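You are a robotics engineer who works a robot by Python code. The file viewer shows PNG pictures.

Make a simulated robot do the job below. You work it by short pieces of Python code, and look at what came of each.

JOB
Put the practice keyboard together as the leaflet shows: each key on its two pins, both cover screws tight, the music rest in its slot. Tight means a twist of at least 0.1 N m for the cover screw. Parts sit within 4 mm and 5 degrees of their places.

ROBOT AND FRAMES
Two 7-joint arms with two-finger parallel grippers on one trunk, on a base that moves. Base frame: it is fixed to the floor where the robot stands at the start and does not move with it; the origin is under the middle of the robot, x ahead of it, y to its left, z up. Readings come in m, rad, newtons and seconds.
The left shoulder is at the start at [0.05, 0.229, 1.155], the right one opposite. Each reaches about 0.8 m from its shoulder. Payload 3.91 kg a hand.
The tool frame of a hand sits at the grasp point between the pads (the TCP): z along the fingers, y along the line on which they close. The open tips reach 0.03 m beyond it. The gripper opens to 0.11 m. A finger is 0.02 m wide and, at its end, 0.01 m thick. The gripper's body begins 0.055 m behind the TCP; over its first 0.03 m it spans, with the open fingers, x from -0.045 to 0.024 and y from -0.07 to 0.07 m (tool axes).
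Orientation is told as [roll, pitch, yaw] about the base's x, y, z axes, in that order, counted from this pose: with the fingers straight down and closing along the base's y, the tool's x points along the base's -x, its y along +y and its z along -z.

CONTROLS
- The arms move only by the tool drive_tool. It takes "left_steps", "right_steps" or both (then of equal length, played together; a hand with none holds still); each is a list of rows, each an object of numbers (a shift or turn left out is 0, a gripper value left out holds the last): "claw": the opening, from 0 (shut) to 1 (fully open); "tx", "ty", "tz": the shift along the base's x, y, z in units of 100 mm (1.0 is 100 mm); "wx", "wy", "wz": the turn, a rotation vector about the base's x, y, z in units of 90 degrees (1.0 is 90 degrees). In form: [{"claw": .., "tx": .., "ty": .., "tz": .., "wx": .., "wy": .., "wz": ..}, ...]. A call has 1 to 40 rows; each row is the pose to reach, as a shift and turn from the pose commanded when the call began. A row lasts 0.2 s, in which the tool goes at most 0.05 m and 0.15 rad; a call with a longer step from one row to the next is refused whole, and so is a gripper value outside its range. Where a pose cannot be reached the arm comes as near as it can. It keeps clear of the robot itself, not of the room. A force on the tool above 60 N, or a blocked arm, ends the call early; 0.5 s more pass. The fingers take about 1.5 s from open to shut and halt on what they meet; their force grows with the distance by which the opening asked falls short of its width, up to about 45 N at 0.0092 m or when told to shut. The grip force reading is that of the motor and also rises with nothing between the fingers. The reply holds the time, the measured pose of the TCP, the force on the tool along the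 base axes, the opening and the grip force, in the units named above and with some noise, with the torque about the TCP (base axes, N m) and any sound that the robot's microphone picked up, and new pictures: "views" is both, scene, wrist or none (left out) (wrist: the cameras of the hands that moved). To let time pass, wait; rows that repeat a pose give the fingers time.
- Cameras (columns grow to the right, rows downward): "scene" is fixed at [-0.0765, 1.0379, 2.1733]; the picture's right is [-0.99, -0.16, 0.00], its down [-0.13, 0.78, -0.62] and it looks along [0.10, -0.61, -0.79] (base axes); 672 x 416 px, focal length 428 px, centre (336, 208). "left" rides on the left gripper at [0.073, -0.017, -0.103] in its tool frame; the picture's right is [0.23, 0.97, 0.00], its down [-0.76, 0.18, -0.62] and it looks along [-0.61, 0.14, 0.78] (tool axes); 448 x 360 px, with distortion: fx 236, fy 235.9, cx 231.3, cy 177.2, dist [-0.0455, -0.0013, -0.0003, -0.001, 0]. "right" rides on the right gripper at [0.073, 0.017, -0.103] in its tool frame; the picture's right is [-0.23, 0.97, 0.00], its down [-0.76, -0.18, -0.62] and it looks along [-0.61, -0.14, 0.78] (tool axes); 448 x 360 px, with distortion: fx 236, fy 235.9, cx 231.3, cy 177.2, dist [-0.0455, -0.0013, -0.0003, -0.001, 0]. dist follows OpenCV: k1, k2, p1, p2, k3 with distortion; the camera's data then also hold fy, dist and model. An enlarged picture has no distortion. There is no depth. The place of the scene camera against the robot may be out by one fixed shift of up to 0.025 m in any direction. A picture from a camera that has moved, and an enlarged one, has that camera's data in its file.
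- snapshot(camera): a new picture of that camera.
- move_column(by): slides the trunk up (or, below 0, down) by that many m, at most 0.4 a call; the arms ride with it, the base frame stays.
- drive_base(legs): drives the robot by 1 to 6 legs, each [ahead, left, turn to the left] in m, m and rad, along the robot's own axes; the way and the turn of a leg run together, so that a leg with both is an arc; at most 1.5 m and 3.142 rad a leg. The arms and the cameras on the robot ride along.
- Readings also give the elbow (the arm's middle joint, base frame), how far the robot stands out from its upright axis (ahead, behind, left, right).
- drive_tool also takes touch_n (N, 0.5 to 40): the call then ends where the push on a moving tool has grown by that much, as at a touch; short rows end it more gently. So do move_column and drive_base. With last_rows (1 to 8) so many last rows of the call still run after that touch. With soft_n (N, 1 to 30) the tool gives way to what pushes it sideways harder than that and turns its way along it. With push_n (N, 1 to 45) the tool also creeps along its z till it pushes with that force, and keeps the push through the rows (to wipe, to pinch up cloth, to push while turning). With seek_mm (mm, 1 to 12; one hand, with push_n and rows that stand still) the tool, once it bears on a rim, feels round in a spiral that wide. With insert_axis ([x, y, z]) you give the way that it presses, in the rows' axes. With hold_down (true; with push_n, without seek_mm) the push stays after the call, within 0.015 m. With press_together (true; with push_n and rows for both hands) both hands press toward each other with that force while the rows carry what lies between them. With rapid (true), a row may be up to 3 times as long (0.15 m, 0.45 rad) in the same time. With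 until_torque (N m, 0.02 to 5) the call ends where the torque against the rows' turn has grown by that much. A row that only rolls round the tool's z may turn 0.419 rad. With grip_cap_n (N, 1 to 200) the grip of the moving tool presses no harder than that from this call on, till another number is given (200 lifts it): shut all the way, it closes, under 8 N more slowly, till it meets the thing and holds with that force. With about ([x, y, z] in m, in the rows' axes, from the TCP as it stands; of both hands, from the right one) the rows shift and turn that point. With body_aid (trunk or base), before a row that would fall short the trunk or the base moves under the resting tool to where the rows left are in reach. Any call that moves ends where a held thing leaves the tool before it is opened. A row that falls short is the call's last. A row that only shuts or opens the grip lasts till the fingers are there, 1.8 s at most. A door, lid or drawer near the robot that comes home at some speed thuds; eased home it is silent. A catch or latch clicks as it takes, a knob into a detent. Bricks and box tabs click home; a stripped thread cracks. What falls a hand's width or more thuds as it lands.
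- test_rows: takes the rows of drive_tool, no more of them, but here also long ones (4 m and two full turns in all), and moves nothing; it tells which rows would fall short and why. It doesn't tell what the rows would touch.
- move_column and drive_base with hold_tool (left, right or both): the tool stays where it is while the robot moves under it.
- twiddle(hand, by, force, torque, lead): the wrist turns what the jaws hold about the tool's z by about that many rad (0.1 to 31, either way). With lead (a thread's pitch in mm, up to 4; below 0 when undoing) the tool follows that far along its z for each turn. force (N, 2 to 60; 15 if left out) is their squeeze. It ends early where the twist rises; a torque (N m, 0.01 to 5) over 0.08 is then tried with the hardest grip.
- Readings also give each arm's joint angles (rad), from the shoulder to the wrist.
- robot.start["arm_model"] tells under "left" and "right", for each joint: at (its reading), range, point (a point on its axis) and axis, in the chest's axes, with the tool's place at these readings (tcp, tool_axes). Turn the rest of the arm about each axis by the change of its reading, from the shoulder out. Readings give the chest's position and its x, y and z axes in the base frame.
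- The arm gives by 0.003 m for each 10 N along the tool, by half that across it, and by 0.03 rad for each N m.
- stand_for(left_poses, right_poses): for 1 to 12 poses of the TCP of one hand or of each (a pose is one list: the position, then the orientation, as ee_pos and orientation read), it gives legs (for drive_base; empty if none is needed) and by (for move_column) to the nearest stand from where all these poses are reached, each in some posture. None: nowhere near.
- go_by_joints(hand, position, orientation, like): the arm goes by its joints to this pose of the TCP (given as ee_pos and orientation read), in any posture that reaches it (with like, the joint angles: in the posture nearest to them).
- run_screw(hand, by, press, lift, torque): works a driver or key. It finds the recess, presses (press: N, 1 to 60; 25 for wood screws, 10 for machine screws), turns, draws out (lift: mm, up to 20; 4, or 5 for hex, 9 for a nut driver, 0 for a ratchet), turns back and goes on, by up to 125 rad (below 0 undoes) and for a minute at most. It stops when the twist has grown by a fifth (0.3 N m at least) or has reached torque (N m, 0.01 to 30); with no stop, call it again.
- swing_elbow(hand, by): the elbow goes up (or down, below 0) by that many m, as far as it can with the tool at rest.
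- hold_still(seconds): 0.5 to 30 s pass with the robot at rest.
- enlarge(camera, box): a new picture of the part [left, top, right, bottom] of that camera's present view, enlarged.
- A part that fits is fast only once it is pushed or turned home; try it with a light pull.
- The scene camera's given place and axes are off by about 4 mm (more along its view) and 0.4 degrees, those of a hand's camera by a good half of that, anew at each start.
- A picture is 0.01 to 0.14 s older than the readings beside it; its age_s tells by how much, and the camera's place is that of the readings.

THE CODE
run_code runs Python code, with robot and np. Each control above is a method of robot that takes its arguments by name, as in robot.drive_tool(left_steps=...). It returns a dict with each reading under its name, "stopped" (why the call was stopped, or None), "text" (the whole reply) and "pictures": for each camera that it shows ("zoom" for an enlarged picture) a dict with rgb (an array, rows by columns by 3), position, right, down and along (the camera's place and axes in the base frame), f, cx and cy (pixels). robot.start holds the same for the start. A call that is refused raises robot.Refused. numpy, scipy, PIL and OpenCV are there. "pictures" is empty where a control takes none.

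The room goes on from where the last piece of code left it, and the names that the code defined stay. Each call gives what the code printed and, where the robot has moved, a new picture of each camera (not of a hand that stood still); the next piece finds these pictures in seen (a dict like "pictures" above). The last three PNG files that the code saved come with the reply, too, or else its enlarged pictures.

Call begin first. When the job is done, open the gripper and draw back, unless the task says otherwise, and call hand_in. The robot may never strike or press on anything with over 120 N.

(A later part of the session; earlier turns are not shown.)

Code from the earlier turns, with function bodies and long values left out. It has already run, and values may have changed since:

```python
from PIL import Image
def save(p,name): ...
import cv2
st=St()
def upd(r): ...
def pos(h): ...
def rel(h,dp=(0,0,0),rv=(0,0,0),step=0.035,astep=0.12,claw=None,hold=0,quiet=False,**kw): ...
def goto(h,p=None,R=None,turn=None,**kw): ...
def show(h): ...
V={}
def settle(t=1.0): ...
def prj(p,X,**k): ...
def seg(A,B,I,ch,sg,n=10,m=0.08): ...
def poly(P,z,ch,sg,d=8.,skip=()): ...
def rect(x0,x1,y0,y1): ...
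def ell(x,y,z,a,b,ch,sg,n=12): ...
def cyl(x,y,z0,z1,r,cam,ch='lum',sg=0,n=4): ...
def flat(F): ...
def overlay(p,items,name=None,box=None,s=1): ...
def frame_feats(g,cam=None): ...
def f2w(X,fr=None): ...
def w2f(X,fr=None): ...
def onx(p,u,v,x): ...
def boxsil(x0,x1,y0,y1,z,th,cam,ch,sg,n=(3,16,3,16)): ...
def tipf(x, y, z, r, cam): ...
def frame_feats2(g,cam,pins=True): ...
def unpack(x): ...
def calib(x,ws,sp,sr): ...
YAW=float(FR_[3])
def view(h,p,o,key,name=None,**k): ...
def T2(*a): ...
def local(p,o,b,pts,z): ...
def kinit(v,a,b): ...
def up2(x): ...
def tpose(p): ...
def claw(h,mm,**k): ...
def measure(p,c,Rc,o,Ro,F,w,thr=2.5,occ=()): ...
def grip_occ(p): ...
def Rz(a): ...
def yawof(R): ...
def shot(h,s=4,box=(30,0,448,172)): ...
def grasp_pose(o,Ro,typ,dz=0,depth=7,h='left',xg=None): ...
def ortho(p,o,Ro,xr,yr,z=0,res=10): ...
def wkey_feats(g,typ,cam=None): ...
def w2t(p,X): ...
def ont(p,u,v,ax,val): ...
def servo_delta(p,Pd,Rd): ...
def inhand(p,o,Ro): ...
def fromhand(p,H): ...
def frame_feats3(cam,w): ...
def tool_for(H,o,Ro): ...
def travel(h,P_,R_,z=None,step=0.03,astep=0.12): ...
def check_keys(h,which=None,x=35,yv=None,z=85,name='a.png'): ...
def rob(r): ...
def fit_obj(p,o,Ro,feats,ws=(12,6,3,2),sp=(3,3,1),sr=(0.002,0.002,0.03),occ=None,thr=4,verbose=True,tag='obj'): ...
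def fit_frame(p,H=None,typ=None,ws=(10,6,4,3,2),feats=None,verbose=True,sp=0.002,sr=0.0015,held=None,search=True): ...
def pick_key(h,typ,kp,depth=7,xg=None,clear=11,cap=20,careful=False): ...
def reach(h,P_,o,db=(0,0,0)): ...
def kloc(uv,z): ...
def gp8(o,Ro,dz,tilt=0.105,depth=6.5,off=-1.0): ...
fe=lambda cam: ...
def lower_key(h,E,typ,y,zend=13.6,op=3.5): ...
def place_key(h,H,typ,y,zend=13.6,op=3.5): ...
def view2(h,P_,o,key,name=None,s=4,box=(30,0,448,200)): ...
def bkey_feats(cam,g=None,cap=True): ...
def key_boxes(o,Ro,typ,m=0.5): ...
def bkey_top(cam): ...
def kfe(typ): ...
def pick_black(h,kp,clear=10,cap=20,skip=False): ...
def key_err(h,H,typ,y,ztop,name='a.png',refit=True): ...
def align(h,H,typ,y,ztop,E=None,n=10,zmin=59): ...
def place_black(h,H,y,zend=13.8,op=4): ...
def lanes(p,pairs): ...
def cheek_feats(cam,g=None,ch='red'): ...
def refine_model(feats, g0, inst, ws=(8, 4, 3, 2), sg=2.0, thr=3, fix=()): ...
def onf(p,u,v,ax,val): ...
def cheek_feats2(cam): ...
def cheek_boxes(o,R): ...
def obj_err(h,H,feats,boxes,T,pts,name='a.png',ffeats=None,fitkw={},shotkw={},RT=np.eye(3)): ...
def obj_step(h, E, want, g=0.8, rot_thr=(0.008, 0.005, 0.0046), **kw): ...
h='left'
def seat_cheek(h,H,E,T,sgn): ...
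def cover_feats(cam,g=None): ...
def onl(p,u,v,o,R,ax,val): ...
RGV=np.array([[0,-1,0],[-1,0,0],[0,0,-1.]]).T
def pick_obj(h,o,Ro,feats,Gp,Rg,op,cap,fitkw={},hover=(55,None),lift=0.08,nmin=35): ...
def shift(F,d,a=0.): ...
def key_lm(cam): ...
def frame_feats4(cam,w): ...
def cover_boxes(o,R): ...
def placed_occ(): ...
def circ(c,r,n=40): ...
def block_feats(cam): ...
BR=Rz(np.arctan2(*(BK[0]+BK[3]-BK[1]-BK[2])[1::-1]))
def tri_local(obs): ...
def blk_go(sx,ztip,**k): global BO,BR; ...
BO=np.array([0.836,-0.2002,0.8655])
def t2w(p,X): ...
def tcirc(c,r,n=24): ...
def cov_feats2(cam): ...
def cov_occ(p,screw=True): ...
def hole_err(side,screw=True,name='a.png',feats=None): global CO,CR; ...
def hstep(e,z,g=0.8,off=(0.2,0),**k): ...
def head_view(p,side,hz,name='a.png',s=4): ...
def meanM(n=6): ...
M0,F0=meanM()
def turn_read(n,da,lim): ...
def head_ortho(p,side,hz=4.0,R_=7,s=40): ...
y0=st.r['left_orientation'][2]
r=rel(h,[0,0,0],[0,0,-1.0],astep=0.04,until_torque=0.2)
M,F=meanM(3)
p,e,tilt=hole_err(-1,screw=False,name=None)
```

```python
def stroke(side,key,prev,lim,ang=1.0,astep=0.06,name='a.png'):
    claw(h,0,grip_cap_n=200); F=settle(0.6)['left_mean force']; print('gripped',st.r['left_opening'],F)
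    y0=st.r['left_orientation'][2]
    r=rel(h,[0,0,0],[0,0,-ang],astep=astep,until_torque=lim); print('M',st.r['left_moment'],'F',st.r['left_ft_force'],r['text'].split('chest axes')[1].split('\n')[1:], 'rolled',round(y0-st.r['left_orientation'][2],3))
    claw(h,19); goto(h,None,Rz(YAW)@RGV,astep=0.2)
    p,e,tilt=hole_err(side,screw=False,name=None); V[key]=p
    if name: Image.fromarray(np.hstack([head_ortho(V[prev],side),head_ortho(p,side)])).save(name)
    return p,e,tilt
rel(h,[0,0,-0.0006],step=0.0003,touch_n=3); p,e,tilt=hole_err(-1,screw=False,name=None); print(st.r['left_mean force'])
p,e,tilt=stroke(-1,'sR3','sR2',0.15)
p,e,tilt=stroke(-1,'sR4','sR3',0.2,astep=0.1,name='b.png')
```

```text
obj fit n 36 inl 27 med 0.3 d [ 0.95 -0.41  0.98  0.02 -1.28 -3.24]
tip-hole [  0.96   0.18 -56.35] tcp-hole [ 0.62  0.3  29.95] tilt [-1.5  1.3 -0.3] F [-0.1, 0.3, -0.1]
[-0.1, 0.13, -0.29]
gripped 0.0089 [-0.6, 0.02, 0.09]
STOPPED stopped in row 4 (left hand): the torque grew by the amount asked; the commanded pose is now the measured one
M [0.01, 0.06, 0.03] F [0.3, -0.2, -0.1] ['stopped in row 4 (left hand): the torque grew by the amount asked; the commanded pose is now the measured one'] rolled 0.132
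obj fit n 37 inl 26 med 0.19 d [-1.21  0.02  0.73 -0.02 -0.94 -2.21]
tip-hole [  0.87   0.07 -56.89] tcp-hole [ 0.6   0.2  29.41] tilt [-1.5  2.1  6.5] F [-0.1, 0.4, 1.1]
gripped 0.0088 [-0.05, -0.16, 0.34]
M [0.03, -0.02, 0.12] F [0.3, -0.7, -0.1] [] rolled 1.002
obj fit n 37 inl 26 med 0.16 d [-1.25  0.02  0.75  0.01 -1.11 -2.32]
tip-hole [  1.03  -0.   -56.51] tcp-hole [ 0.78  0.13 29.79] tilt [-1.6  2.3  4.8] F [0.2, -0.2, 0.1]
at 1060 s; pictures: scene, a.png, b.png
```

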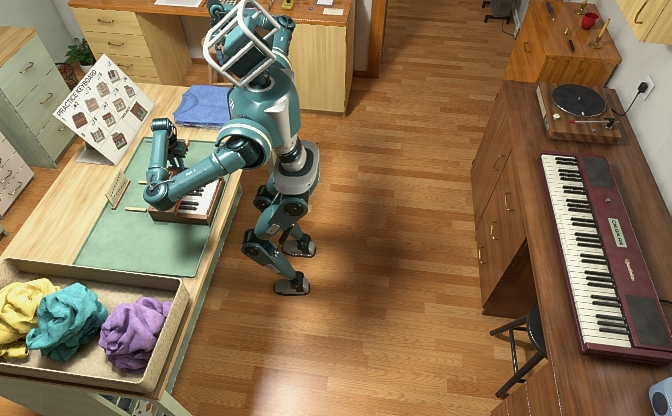

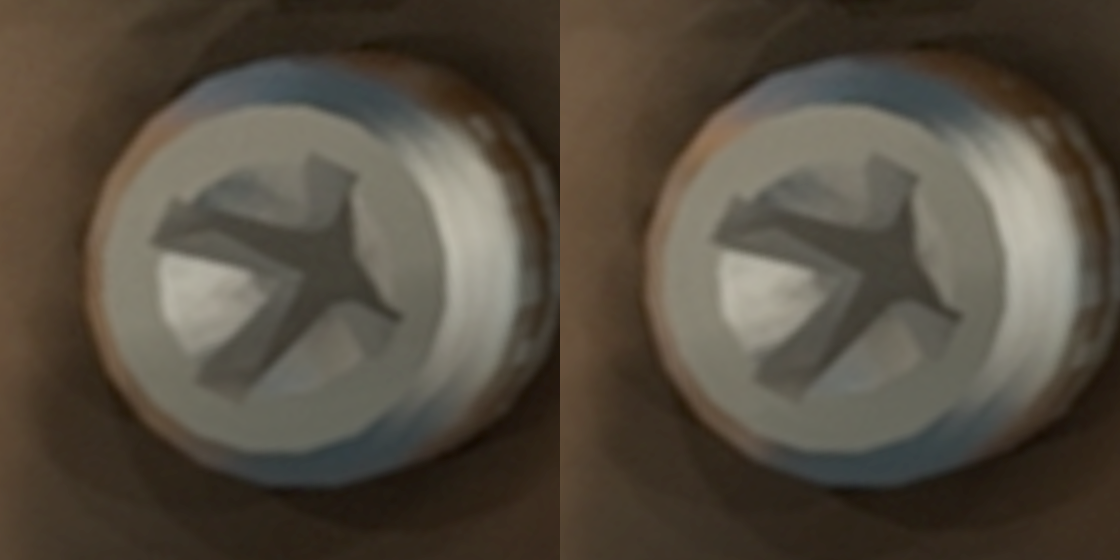

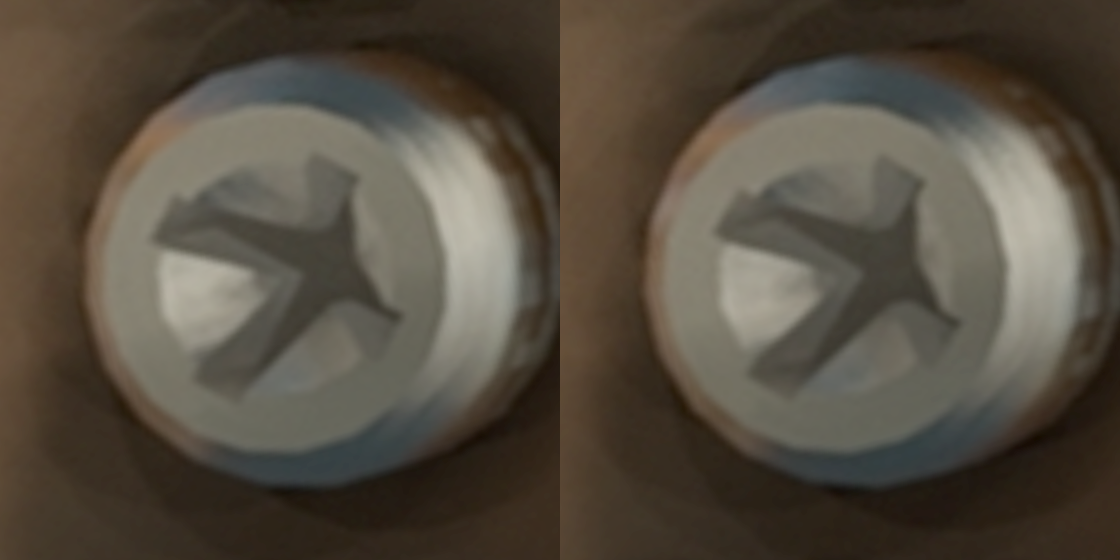

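```python
rel(h,[0,0,0.01],step=0.003); rel(h,[0,0,0.06],step=0.02)
r=upd(robot.swing_elbow(hand='left',by=0.07)); print(st.r['left_elbow'],r['stopped']); show(h)
claw(h,24,grip_cap_n=20)
Pn=BO+BR@np.array([22,0,25+29+15])/1000
goto(h,[Pn[0],Pn[1],pos(h)[2]],Rz(yawof(BR))@RGV,step=0.025); goto(h,Pn,Rz(yawof(BR))@RGV,step=0.015)
p,dp,rv=blk_go(22,28); rel(h,dp,rv,step=0.004,touch_n=3)
p,dp,rv=blk_go(22,19.3); overlay(p,[(p['pts_obj'],(255,0,0))],'a.png')
```

```text
[0.6342, 0.2315, 1.2021] None
left pos [0.7297, -0.0529, 0.9951] ori [-0.001, 0.001, 1.631] F [-0.6, 0.5, 0.2] M [-0.02, 0.01, 0.01] open 0.0188 grip 0.0 q [1.744, 0.609, -1.681, 1.998, -1.445, 1.501, -0.183]
obj fit n 84 inl 75 med 0.2 d [-0.5  -0.74  1.83  2.53 -2.16 -3.24]
dp [  1.187   -3.4233 -11.9546] rv [ 1.5819  0.0918 -3.7137]
obj fit n 81 inl 72 med 0.22 d [ 0.48 -1.2   0.96  3.2  -1.66  1.15]
dp [-0.3434 -0.768  -8.1622] rv [ 2.279  -0.4082  5.3959]
at 1070 s; pictures: scene, left, a.png
```

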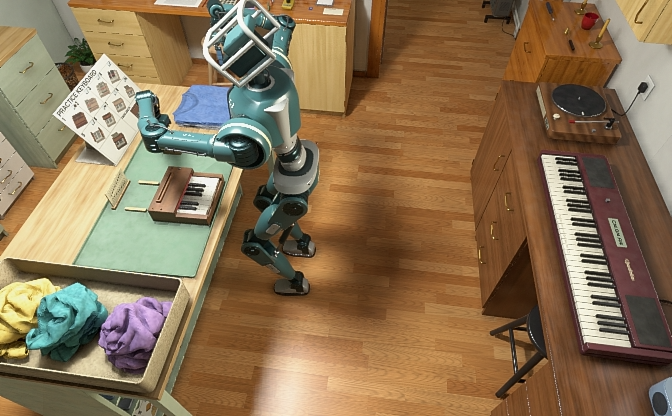

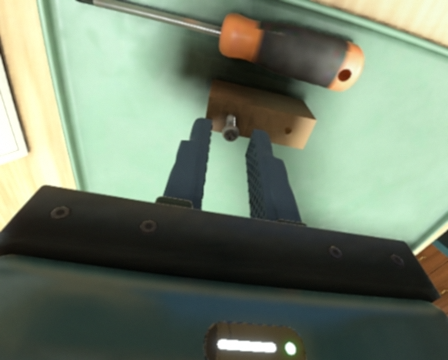

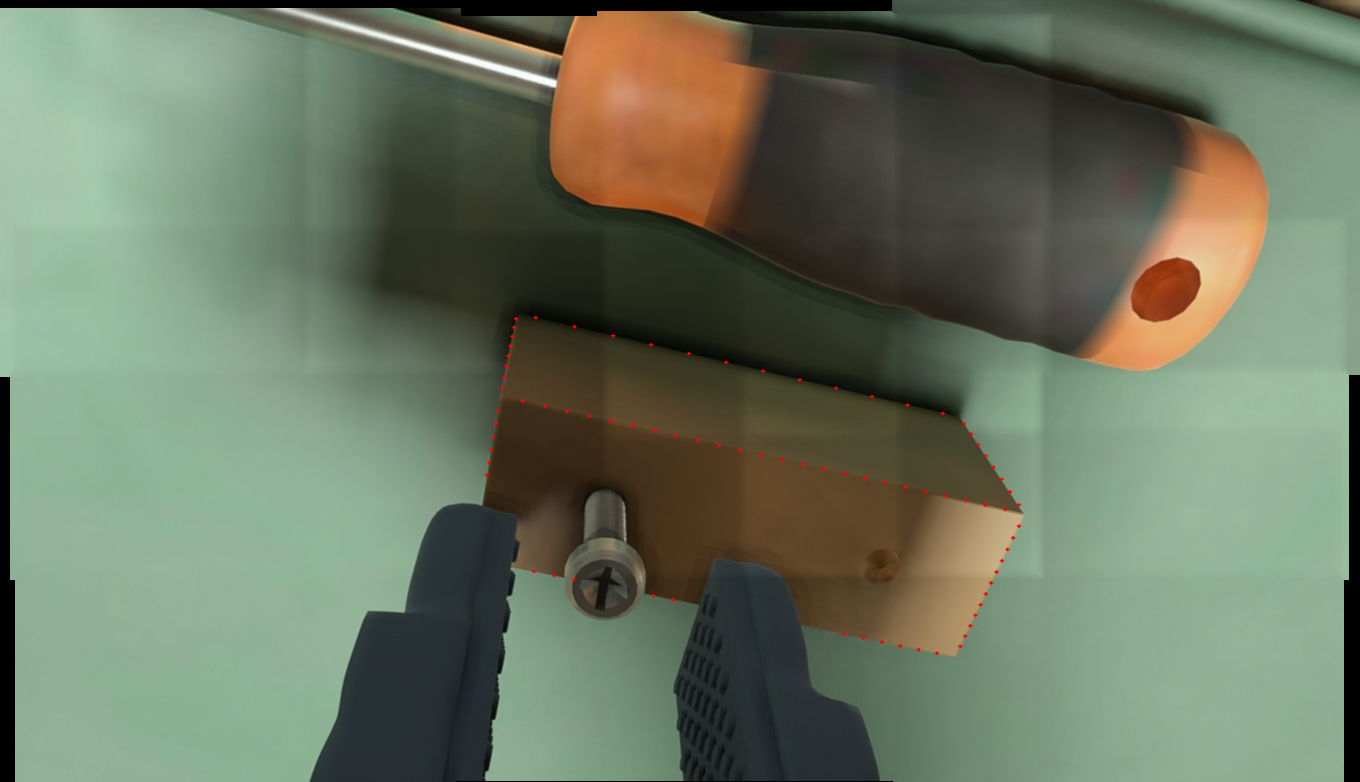

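```python
rel(h,dp+[0.0003,0,0],rv*0,step=0.003,touch_n=3)
p,dp,rv=blk_go(22,19.3)
claw(h,0,grip_cap_n=20); show(h)
p,dp,rv=blk_go(22,19.3); V['sB_grip']=p; save(p,'b.png')
HS=inhand(p,BO+BR@np.array([22,0,25.3])/1000,BR); print(HS[0]*1000); B0=BO.copy()
assert 0.0085<st.r['left_opening']<0.011
for dz,tot in ((15,15),(15,30),(22,52)):
    r=rel(h,[dp[0]*0.5,dp[1]*0.5,dz/1000],step=0.002,touch_n=4)
    p,dp,rv=blk_go(22,19.3+tot); print(BO-B0,st.r['left_ft_force'])
    if r['stopped'] or abs(BO[2]-B0[2])>0.003: break
V['sB_out']=p
print('hole in tool',inhand(p,BO+BR@np.array([22,0,0])/1000,BR)[0]*1000)
overlay(p,[(prj(p,t2w(p,tcirc([0,0.25,HS[0][2]*1000],4.4))),(255,0,0)),(prj(p,t2w(p,tcirc([0,-0.45,HS[0][2]*1000+64],2.9))),(0,255,0)),(prj(p,circ(BO+BR@np.array([22,0,0])/1000,0.0033)),(255,255,0))],'a.png',box=(520,360,690,680),s=3)
```

```text
obj fit n 74 inl 65 med 0.19 d [-0.27  0.77 -1.44  3.7  -1.1  -0.48]
dp [-0.465   0.3972 -0.5477] rv [ 1.8779 -0.626   5.8057]
left pos [0.8599, -0.2011, 0.9144] ori [-0.001, 0.002, 1.621] F [-1.1, -0.8, -0.1] M [0.04, -0.01, -0.02] open 0.0097 grip 24.2 q [1.539, -0.031, -1.738, 1.063, -1.517, 1.41, -0.476]
obj fit n 76 inl 68 med 0.17 d [-0.03  0.05 -0.11  2.71 -1.68 -0.72]
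dp [-0.6435  0.3911 -0.7248] rv [ 2.0249 -0.3986  4.9286]
[-0.5325  0.573  23.7239]
obj fit n 85 inl 75 med 0.18 d [-0.27  0.11 -0.59  2.97 -1.15  0.61]
dp [-0.869   0.0547 -0.3992] rv [ 1.0804 -0.4172  4.9914]
[-0.0003  0.0001 -0.0006] [-0.5, -0.3, -0.9]
obj fit n 80 inl 74 med 0.21 d [ 1.42  0.79 -0.49  1.77 -0.53  0.28]
dp [ 0.2799 -0.2427 -0.833 ] rv [1.8257 0.2165 5.1341]
[ 0.0011  0.001  -0.0011] [-0.2, -0.1, 1.1]
obj fit n 92 inl 79 med 0.24 d [-0.32 -1.49  0.48  1.88  0.42 -2.11]
dp [ 0.2844 -0.1061 -0.4941] rv [1.4708 0.5639 4.6213]
[ 0.0009 -0.0005 -0.0006] [0.2, 0.1, 0.3]
hole in tool [ -0.2199  -0.1865 100.7938]
at 1082 s; pictures: scene, left, b.png, a.png
```

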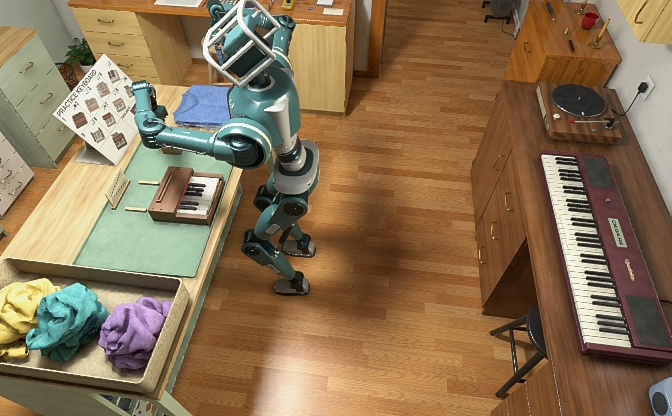

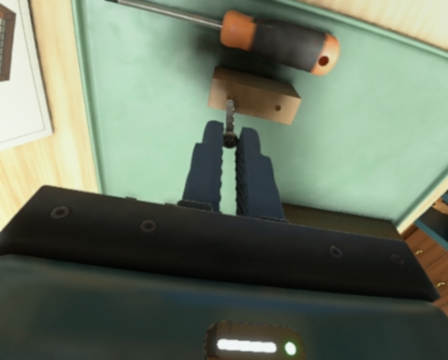

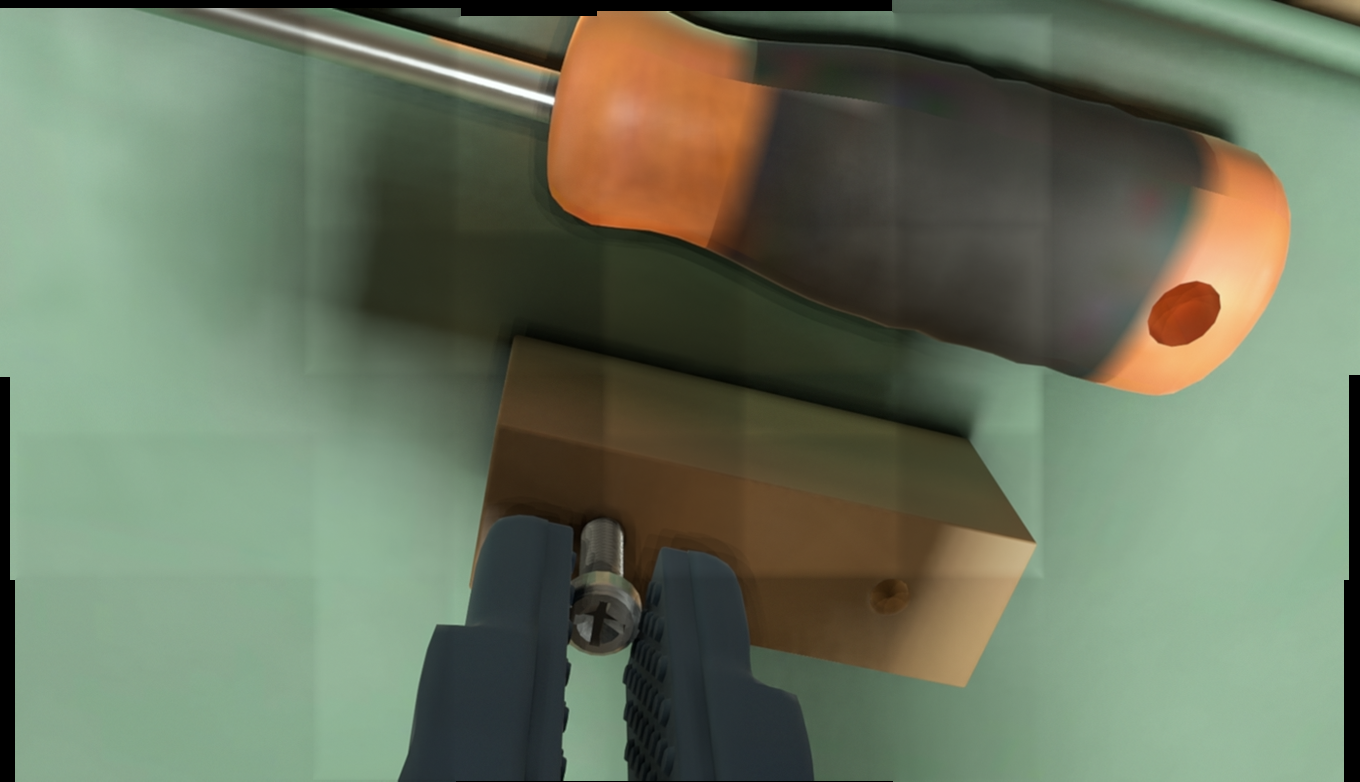

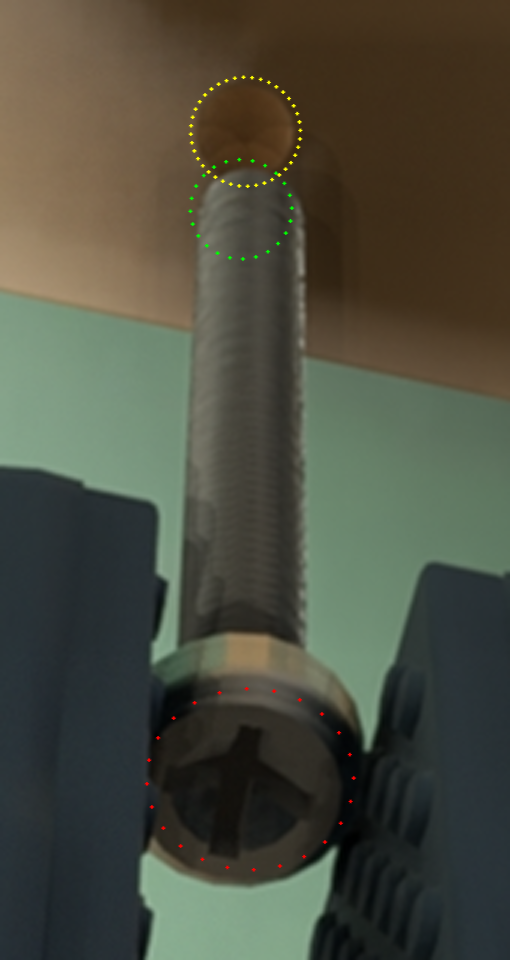

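```python
STIP=np.array([-0.3,0.15,87.5])
rel(h,[0,0,1.02-pos(h)[2]],step=0.012)
Hw=f2w([59.5,105,55])
goto(h,[Hw[0],Hw[1],1.02],Rz(YAW)@RGV,step=0.02)
goto(h,Hw+[0,0,0.0875+0.008],Rz(YAW)@RGV,step=0.005); show(h)
p,e,tilt=hole_err(1)
```

```text
left pos [0.7146, 0.1583, 0.9903] ori [-0.001, 0.003, 1.631] F [0.1, 1.1, 0.2] M [0.02, 0.01, 0.01] open 0.0096 grip 24.1 q [1.747, 1.248, -1.702, 2.068, -1.503, 1.573, -0.744]
obj fit n 86 inl 68 med 0.19 d [ 0.18 -0.4   0.66  0.34 -0.78 -5.24]
tip-hole [-2.06  1.1   6.94] tcp-hole [-1.93  1.17 94.44] tilt [-4.3 -0.2  5.5] F [0.2, 0.4, 0.9]
at 1090 s; pictures: scene, left, a.png
```

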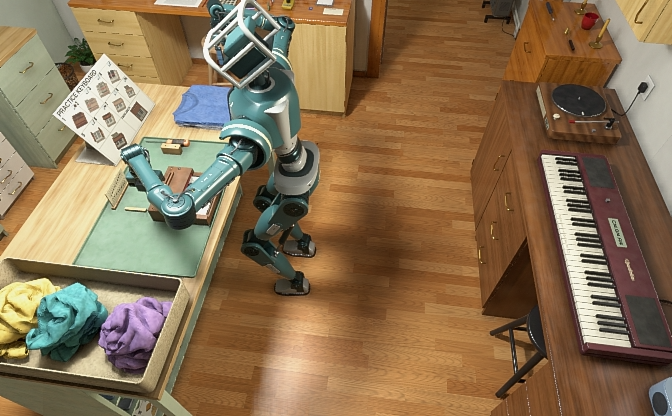

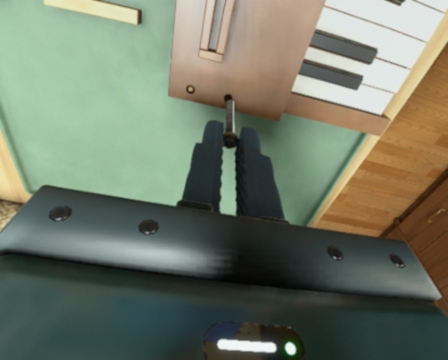

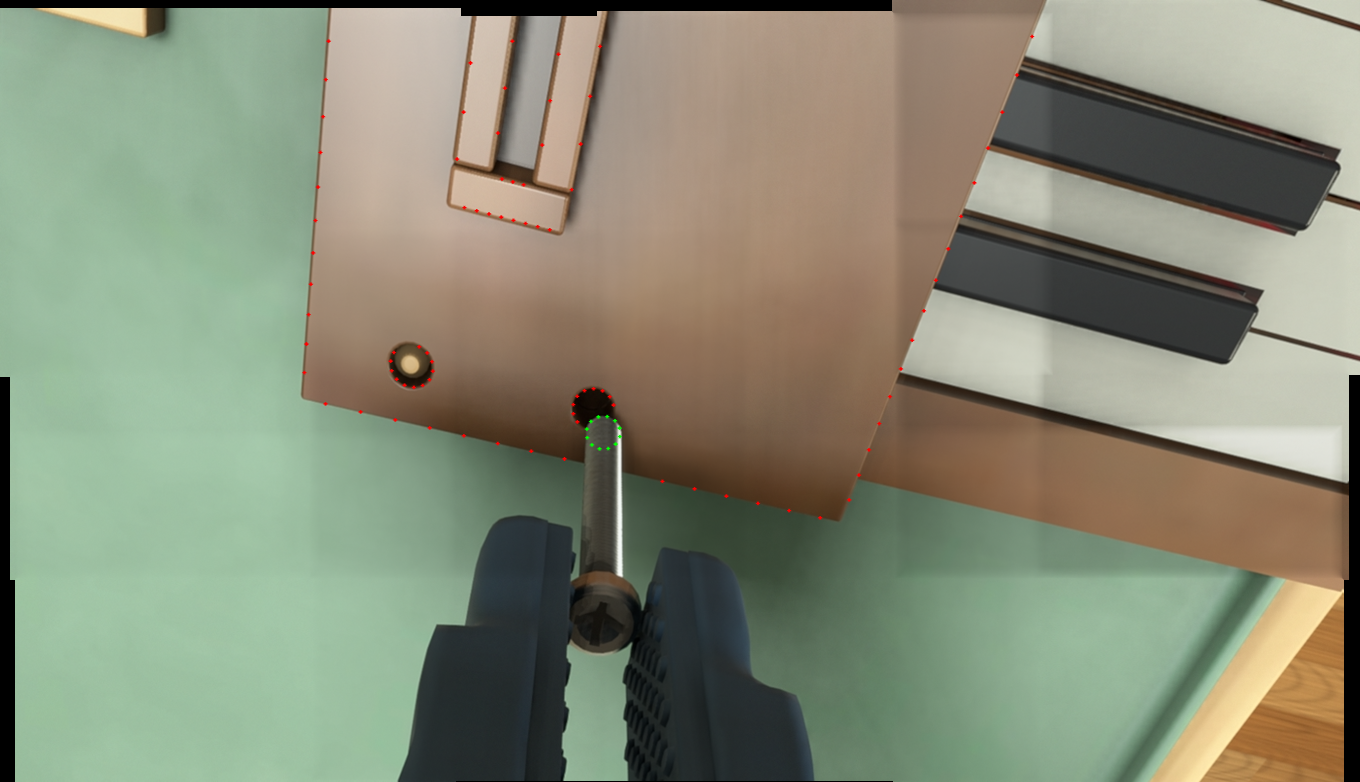

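```python
r=hstep(e,4,g=1.0); p,e,tilt=hole_err(1)
for i in range(3):
    if np.linalg.norm(e[:2]-[0.2,0])<0.6 and e[2]<3: break
    r=hstep(e,2); p,e,tilt=hole_err(1)
for z,s_,off in ((-3,0.001,0.2),(-14,0.001,0.3),(-32,0.002,0.3),(-50,0.002,0.3),(-57,0.0007,0.3)):
    r=hstep(e,z,off=(off,0),step=s_); p,e,tilt=hole_err(1)
    if r['stopped']: break
show(h)
```

```text
obj fit n 86 inl 65 med 0.23 d [ 0.23 -0.86 -0.21 -1.19 -0.18 -4.31]
tip-hole [0.32 0.24 4.47] tcp-hole [ 0.43  0.3  91.97] tilt [-4.1 -0.6  5.4] F [0.5, -0.1, -0.4]
obj fit n 84 inl 65 med 0.23 d [-0.15  0.62  0.14 -0.13  0.58 -3.26]
tip-hole [ 0.45 -0.63  2.15] tcp-hole [ 0.59 -0.62 89.66] tilt [-3.5 -0.1  5.2] F [-0.3, -0.3, -0.3]
obj fit n 83 inl 64 med 0.25 d [-0.17  0.6   0.23 -0.22  0.15 -3.36]
tip-hole [ 0.48 -0.62  2.16] tcp-hole [ 0.65 -0.61 89.67] tilt [-3.5  0.2  5.4] F [0.3, -0.2, -0.1]
obj fit n 84 inl 67 med 0.21 d [-0.5   0.61 -0.16  0.15 -0.43 -4.78]
tip-hole [0.39 0.41 2.13] tcp-hole [ 0.52  0.41 89.63] tilt [-3.4 -0.2  5.4] F [-0.7, 0.3, -0.3]
obj fit n 81 inl 62 med 0.24 d [-0.56  0.2  -0.04  0.08 -0.62 -3.04]
tip-hole [ 0.16  0.33 -3.68] tcp-hole [ 0.27  0.32 83.82] tilt [-3.3 -0.4  5.4] F [-0.5, -0.6, -0.3]
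obj fit n 78 inl 57 med 0.32 d [-1.04 -2.04 -0.2  -1.55  0.6  -2.63]
tip-hole [ -0.2    0.22 -13.67] tcp-hole [-0.04  0.24 73.83] tilt [-3.7  0.1  5.6] F [0.5, 0.6, 0.5]
obj fit n 78 inl 55 med 0.28 d [ 0.1  -0.8   0.59 -0.47 -2.53 -5.44]
tip-hole [  0.48  -0.48 -32.25] tcp-hole [ 0.76 -0.55 55.25] tilt [-2.6  1.5  6.2] F [-0.4, -1.0, 0.7]
obj fit n 76 inl 57 med 0.24 d [-0.09 -0.42  0.59 -0.28  0.57 -6.21]
tip-hole [  0.6   -0.28 -49.87] tcp-hole [ 0.66 -0.31 37.63] tilt [-3.1 -1.   5.9] F [0.2, 0.0, -0.4]
STOPPED stopped in row 10 (left hand): the force on the tool changed by as much as was asked; the commanded pose now lies on the row's line, as far along as the tool got
obj fit n 80 inl 63 med 0.29 d [-0.07 -1.1   2.42 -1.49 -6.09 -3.68]
tip-hole [  0.05  -0.19 -55.62] tcp-hole [ 0.62 -0.3  31.88] tilt [-2.2  4.8  4.2] F [0.5, 0.2, 1.2]
left pos [0.7162, 0.1563, 0.9277] ori [-0.002, 0.002, 1.632] F [0.5, 0.2, 1.2] M [0.01, -0.02, 0.01] open 0.0096 grip 23.7 q [1.628, 1.23, -1.787, 2.053, -1.628, 1.414, -0.737]
at 1109 s; pictures: scene, left, a.png
```

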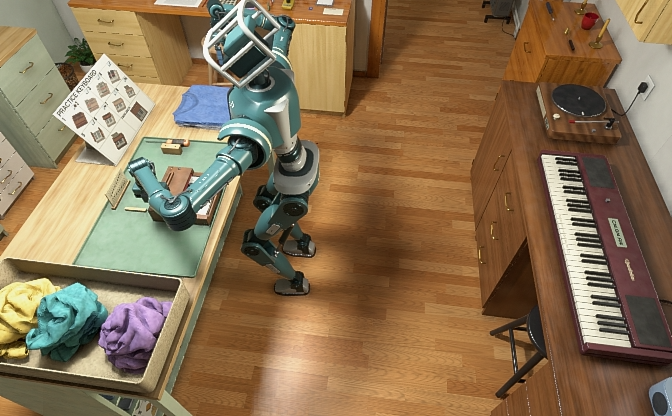

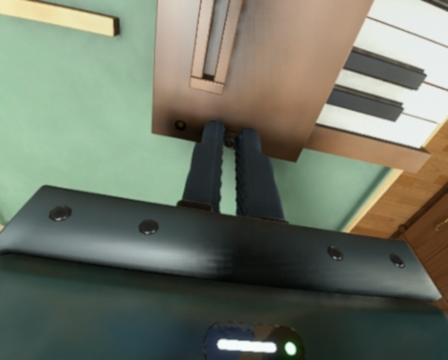

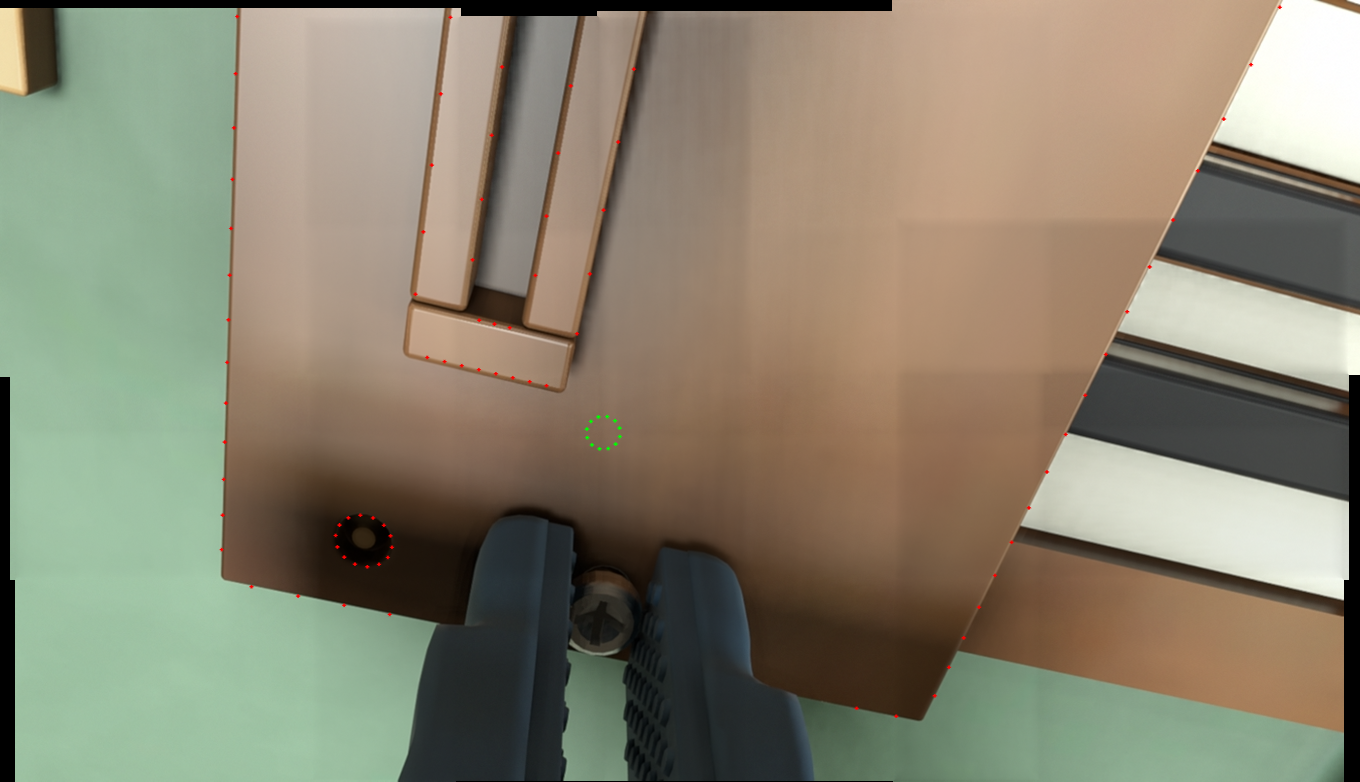

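```python
claw(h,19,grip_cap_n=20)
STIP=np.array([0,0,86.3])
p,e,tilt=hole_err(1,screw=False,name=None); im0=head_view(p,1,9.0,name='b.png')
r=hstep(e,-86.3+29+3.8,off=(0.5,0),g=0.8,touch_n=5)
p,e,tilt=hole_err(1,screw=False,name=None)
r=upd(robot.twiddle(hand='left',by=18.85,force=15,lead=0.9,torque=0.07)); print(r['text'].split('chest axes')[1], r['stopped']); show(h); print(st.r['left_elbow'])
goto(h,None,Rz(YAW)@RGV,astep=0.2)
p,e,tilt=hole_err(1,screw=False,name=None); head_view(p,1,6.0);
```

```text
obj fit n 76 inl 63 med 0.28 d [-0.06 -1.14  2.47 -1.82 -6.31 -3.51]
tip-hole [  0.19  -0.43 -54.43] tcp-hole [ 0.63 -0.27 31.86] tilt [-1.9  5.   4.1] F [-0.5, -0.3, -1.1]
obj fit n 77 inl 61 med 0.35 d [-0.88 -0.78 -0.18 -2.54 -7.33 -2.43]
tip-hole [  0.12   0.58 -53.41] tcp-hole [ 0.52  0.77 32.89] tilt [-2.2  4.6  4.7] F [0.7, 0.1, -0.5]
: [[0.9988, 0.0494, 0.0], [-0.0494, 0.9988, 0.0], [0.0, 0.0, 1.0]]
fingers rolled: 18.85
strokes: 8 None
left pos [0.7163, 0.1568, 0.9284] ori [-0.01, 0.0, 1.609] F [-0.2, 0.2, -0.3] M [-0.01, -0.03, -0.01] open 0.0177 grip 0.1 q [0.871, 1.169, -0.904, 2.059, -1.799, 1.688, -0.796]
[0.4803, 0.344, 1.0825]
obj fit n 73 inl 56 med 0.27 d [ 0.22 -0.21  0.31 -1.72 -6.04 -5.26]
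tip-hole [  0.21   0.34 -55.03] tcp-hole [ 0.65  0.45 31.27] tilt [-1.3  5.   1. ] F [-0.4, -0.1, -0.2]
at 1174 s; pictures: scene, left, b.png, a.png
```

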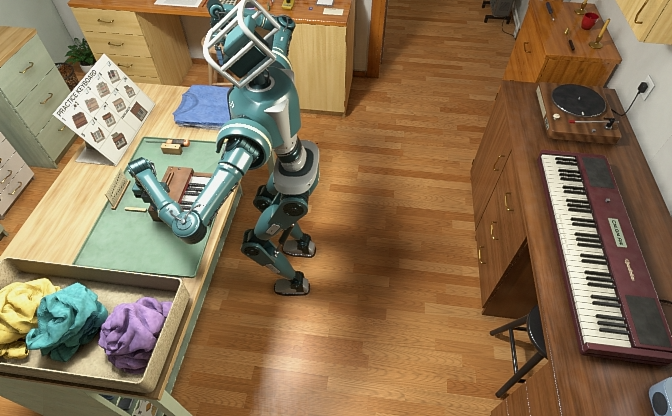

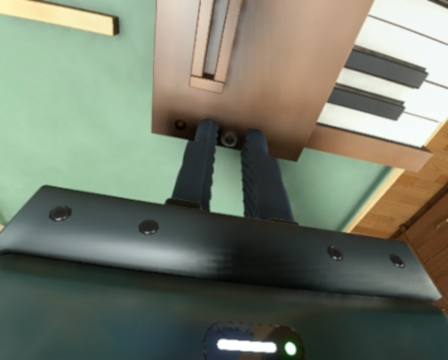

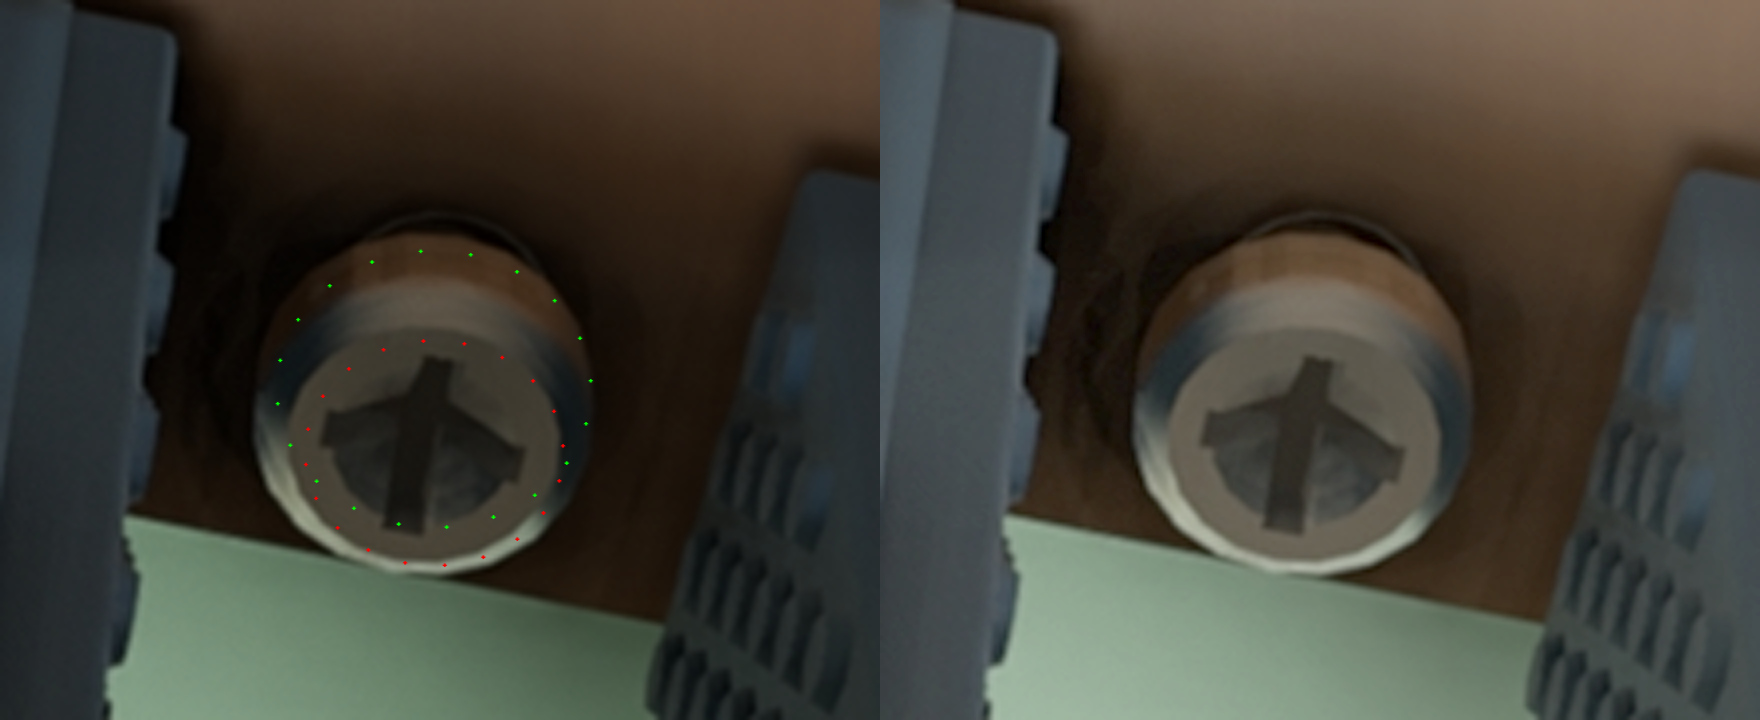

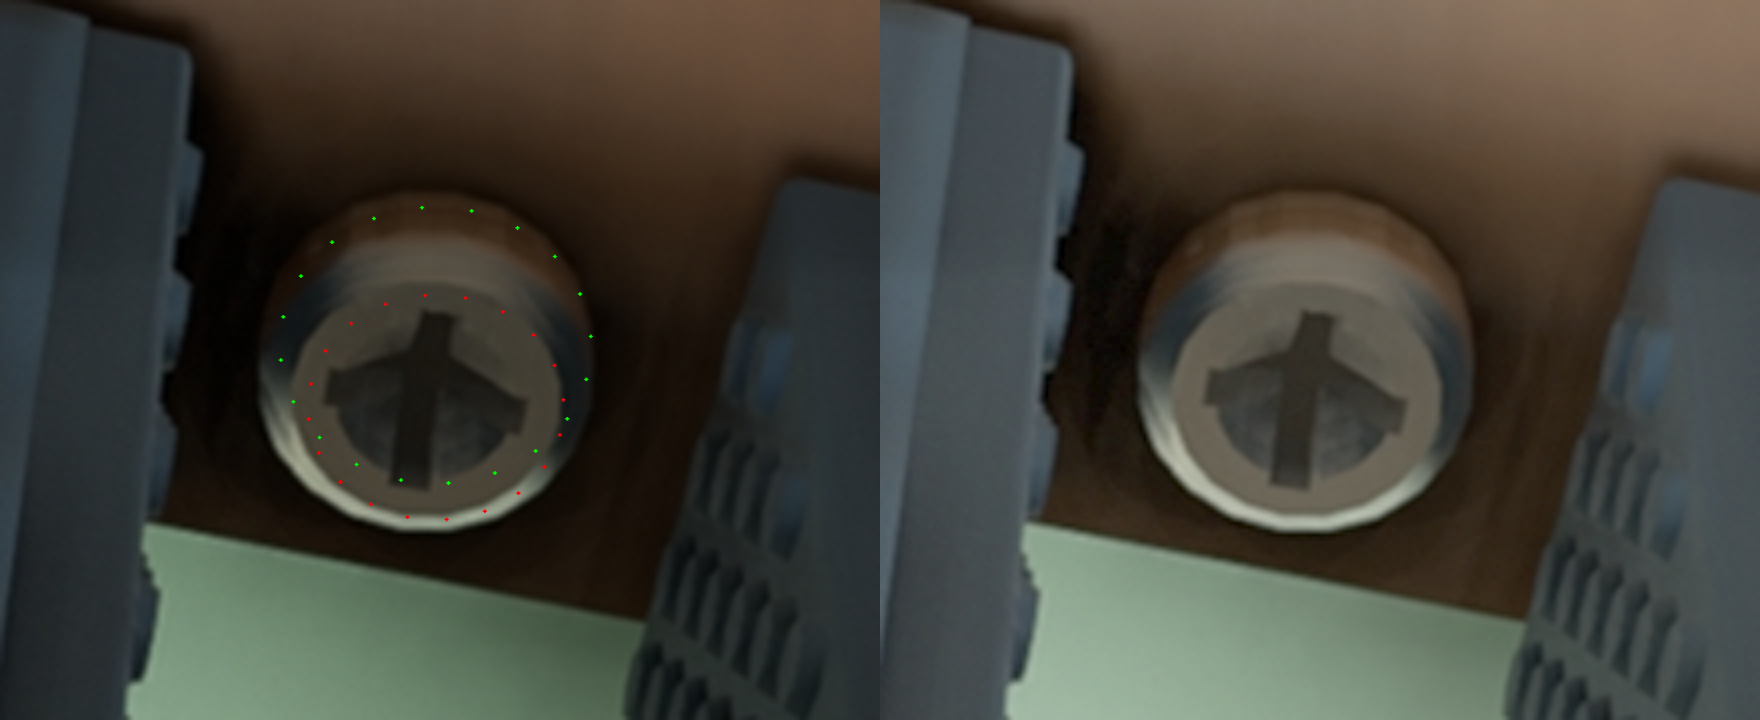

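```python
r=hstep(e,-86.3+29+1.5,off=(0.2,0),g=0.8,touch_n=5)
r=upd(robot.twiddle(hand='left',by=7.85,force=20,lead=0.5,torque=0.07)); print(r['text'].split('chest axes')[1], r['stopped']); show(h)
goto(h,None,Rz(YAW)@RGV,astep=0.2)
p,e,tilt=hole_err(1,screw=False,name=None); V['sL0']=p; head_view(p,1,4.6);
```

```text
: [[0.9988, 0.0494, 0.0], [-0.0494, 0.9988, 0.0], [0.0, 0.0, 1.0]]
fingers rolled: 7.854
strokes: 4 None
left pos [0.7177, 0.1572, 0.9263] ori [-0.007, -0.008, 0.053] F [-0.1, 0.0, -0.4] M [-0.06, -0.01, -0.02] open 0.0177 grip 0.1 q [0.883, 1.173, -0.922, 2.054, -1.792, 1.677, -2.354]
obj fit n 78 inl 56 med 0.31 d [-0.62  0.03  0.52 -0.23 -7.   -2.76]
tip-hole [  0.54   0.37 -56.53] tcp-hole [ 0.94  0.26 29.77] tilt [1.3 4.6 2.1] F [0.0, 0.7, 0.3]
at 1203 s; pictures: scene, a.png
```

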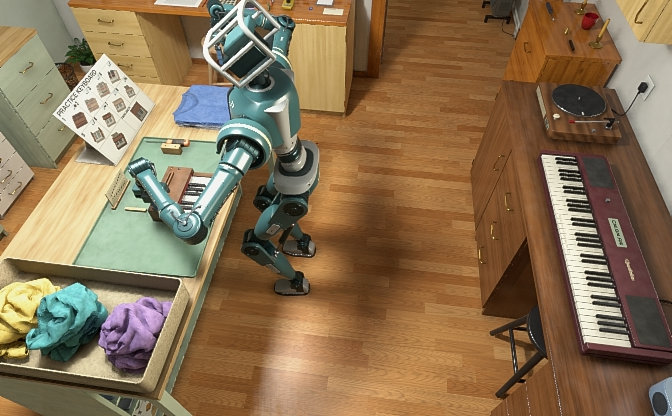

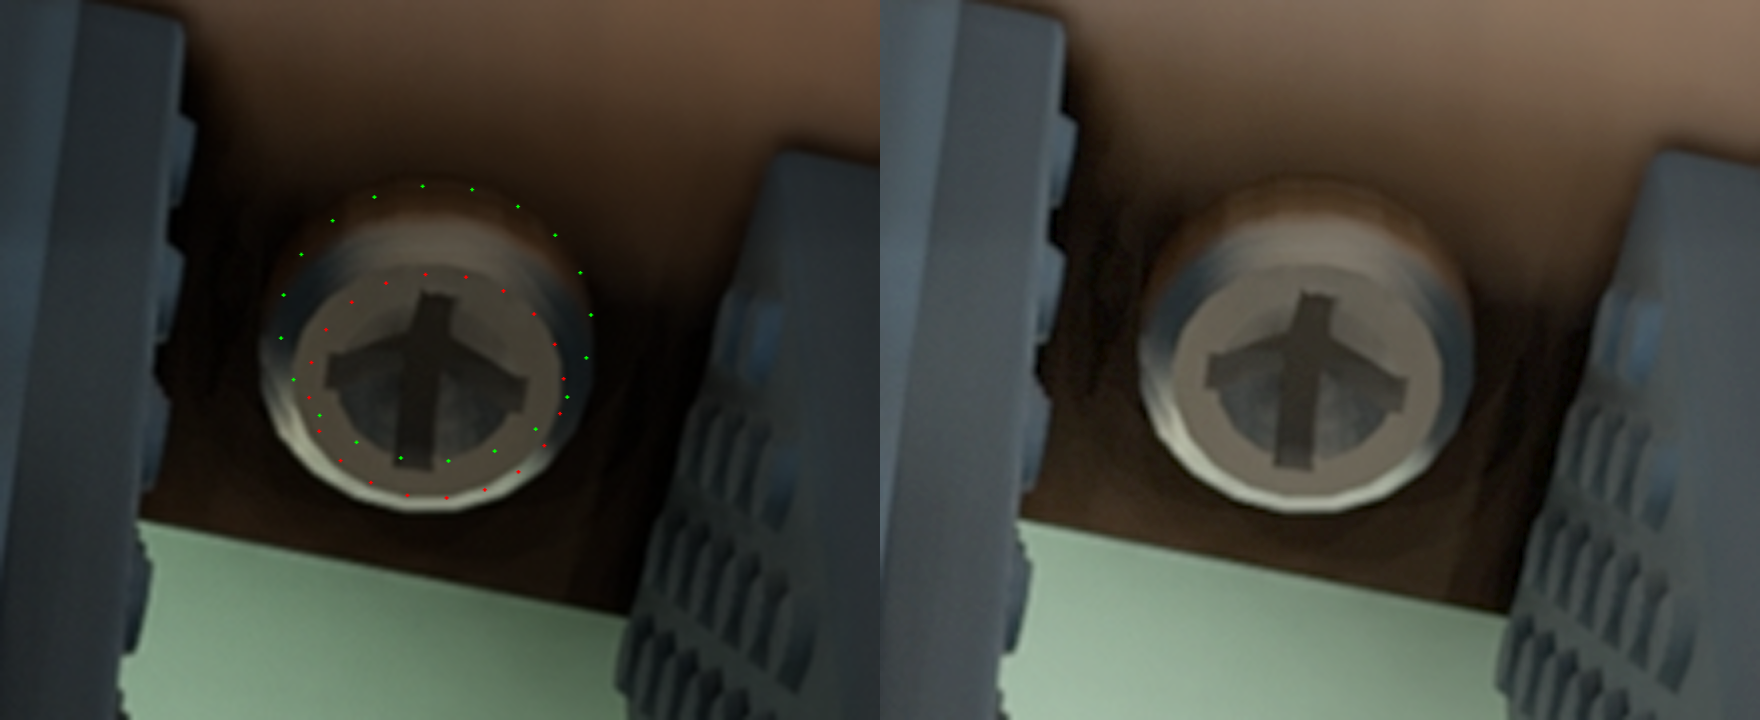

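```python
def stroke2(side,n=6,da=0.1):
    claw(h,0,grip_cap_n=200); ms=[]
    for i in range(n):
        r=rel(h,[0,0,0],[0,0,-da],astep=0.05,until_torque=0.3); ms.append(st.r[h+'_moment'][2])
        if r['stopped']: break
    print('Mz',ms,'mean',np.mean(ms).round(3),'F',st.r[h+'_ft_force'],'open',st.r[h+'_opening'])
    claw(h,19); goto(h,None,Rz(YAW)@RGV,astep=0.2)
    p,e,tilt=hole_err(side,screw=False,name=None)
    return p,e,np.mean(ms)
ims=[head_ortho(V['sL0'],1,4.4,s=25)]
for i in range(7):
    p,e,m=stroke2(1); ims.append(head_ortho(p,1,4.1,s=25))
V['sL1']=p
Image.fromarray(np.vstack([np.hstack(ims[:4]),np.hstack(ims[4:])])).save('a.png')
```

```text
Mz [-0.01, -0.04, 0.05, 0.01, -0.01, 0.0] mean 0.0 F [0.0, -0.1, 0.5] open 0.0095
obj fit n 66 inl 53 med 0.19 d [-0.34 -2.19  1.44 -0.87  0.44 -0.94]
tip-hole [  0.92   0.18 -55.73] tcp-hole [ 1.19  0.2  30.57] tilt [-0.3  3.1  3.3] F [0.0, -0.1, 0.0]
Mz [0.01, 0.03, 0.01, -0.01, 0.0, 0.01] mean 0.008 F [0.7, 0.2, 1.0] open 0.009
obj fit n 73 inl 50 med 0.25 d [ 0.78 -0.33  0.95 -1.15  0.16 -3.81]
tip-hole [  0.88   0.04 -55.69] tcp-hole [ 1.1   0.22 30.61] tilt [-2.1  2.6 -2.5] F [-0.3, -1.1, 0.0]
Mz [0.02, 0.01, 0.02, 0.07, 0.04, 0.04] mean 0.033 F [0.6, 0.2, -0.5] open 0.0088
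obj fit n 73 inl 53 med 0.24 d [-1.11  0.51 -0.37  0.26 -1.42 -2.25]
tip-hole [  0.94   0.34 -56.25] tcp-hole [ 1.13  0.29 30.05] tilt [0.6 2.3 5.4] F [0.8, -0.2, -0.5]
Mz [0.08, 0.05, 0.06, 0.05, 0.04, 0.09] mean 0.062 F [-1.0, -0.9, -0.4] open 0.0089
obj fit n 74 inl 56 med 0.31 d [-1.42  0.01  1.27 -1.68 -6.12 -0.82]
tip-hole [ -0.05   0.6  -56.6 ] tcp-hole [ 0.77  0.47 29.69] tilt [1.6 9.5 3.8] F [-0.4, 0.8, -1.0]
Mz [0.07, 0.0, 0.03, 0.06, 0.05, 0.05] mean 0.043 F [-0.2, 0.4, -0.1] open 0.0089
obj fit n 74 inl 56 med 0.25 d [ 0.4  -0.18  0.39 -1.05 -5.87 -3.6 ]
tip-hole [  0.78   0.19 -57.  ] tcp-hole [ 1.16  0.38 29.29] tilt [-2.1  4.5  4.9] F [0.8, -0.3, -1.2]
Mz [0.03, 0.12, 0.05, 0.08, 0.08, 0.12] mean 0.08 F [0.1, 0.6, -0.1] open 0.0088
obj fit n 76 inl 57 med 0.27 d [-0.88  0.31  1.54 -3.02 -7.38 -2.16]
tip-hole [  0.28   0.77 -56.97] tcp-hole [ 1.    0.62 29.33] tilt [ 1.7  8.3 -1.6] F [-0.2, 0.1, 0.0]
Mz [0.0, 0.05, -0.05, 0.05, 0.11, 0.14] mean 0.05 F [0.2, -0.4, -0.3] open 0.0087
obj fit n 76 inl 48 med 0.47 d [ 0.83  0.08  1.43  0.55 -4.91 -5.98]
tip-hole [  0.29   0.65 -56.35] tcp-hole [ 0.83  0.24 29.95] tilt [4.7 6.3 0.4] F [-0.2, 0.5, 0.0]
at 1253 s; pictures: scene, a.png
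```

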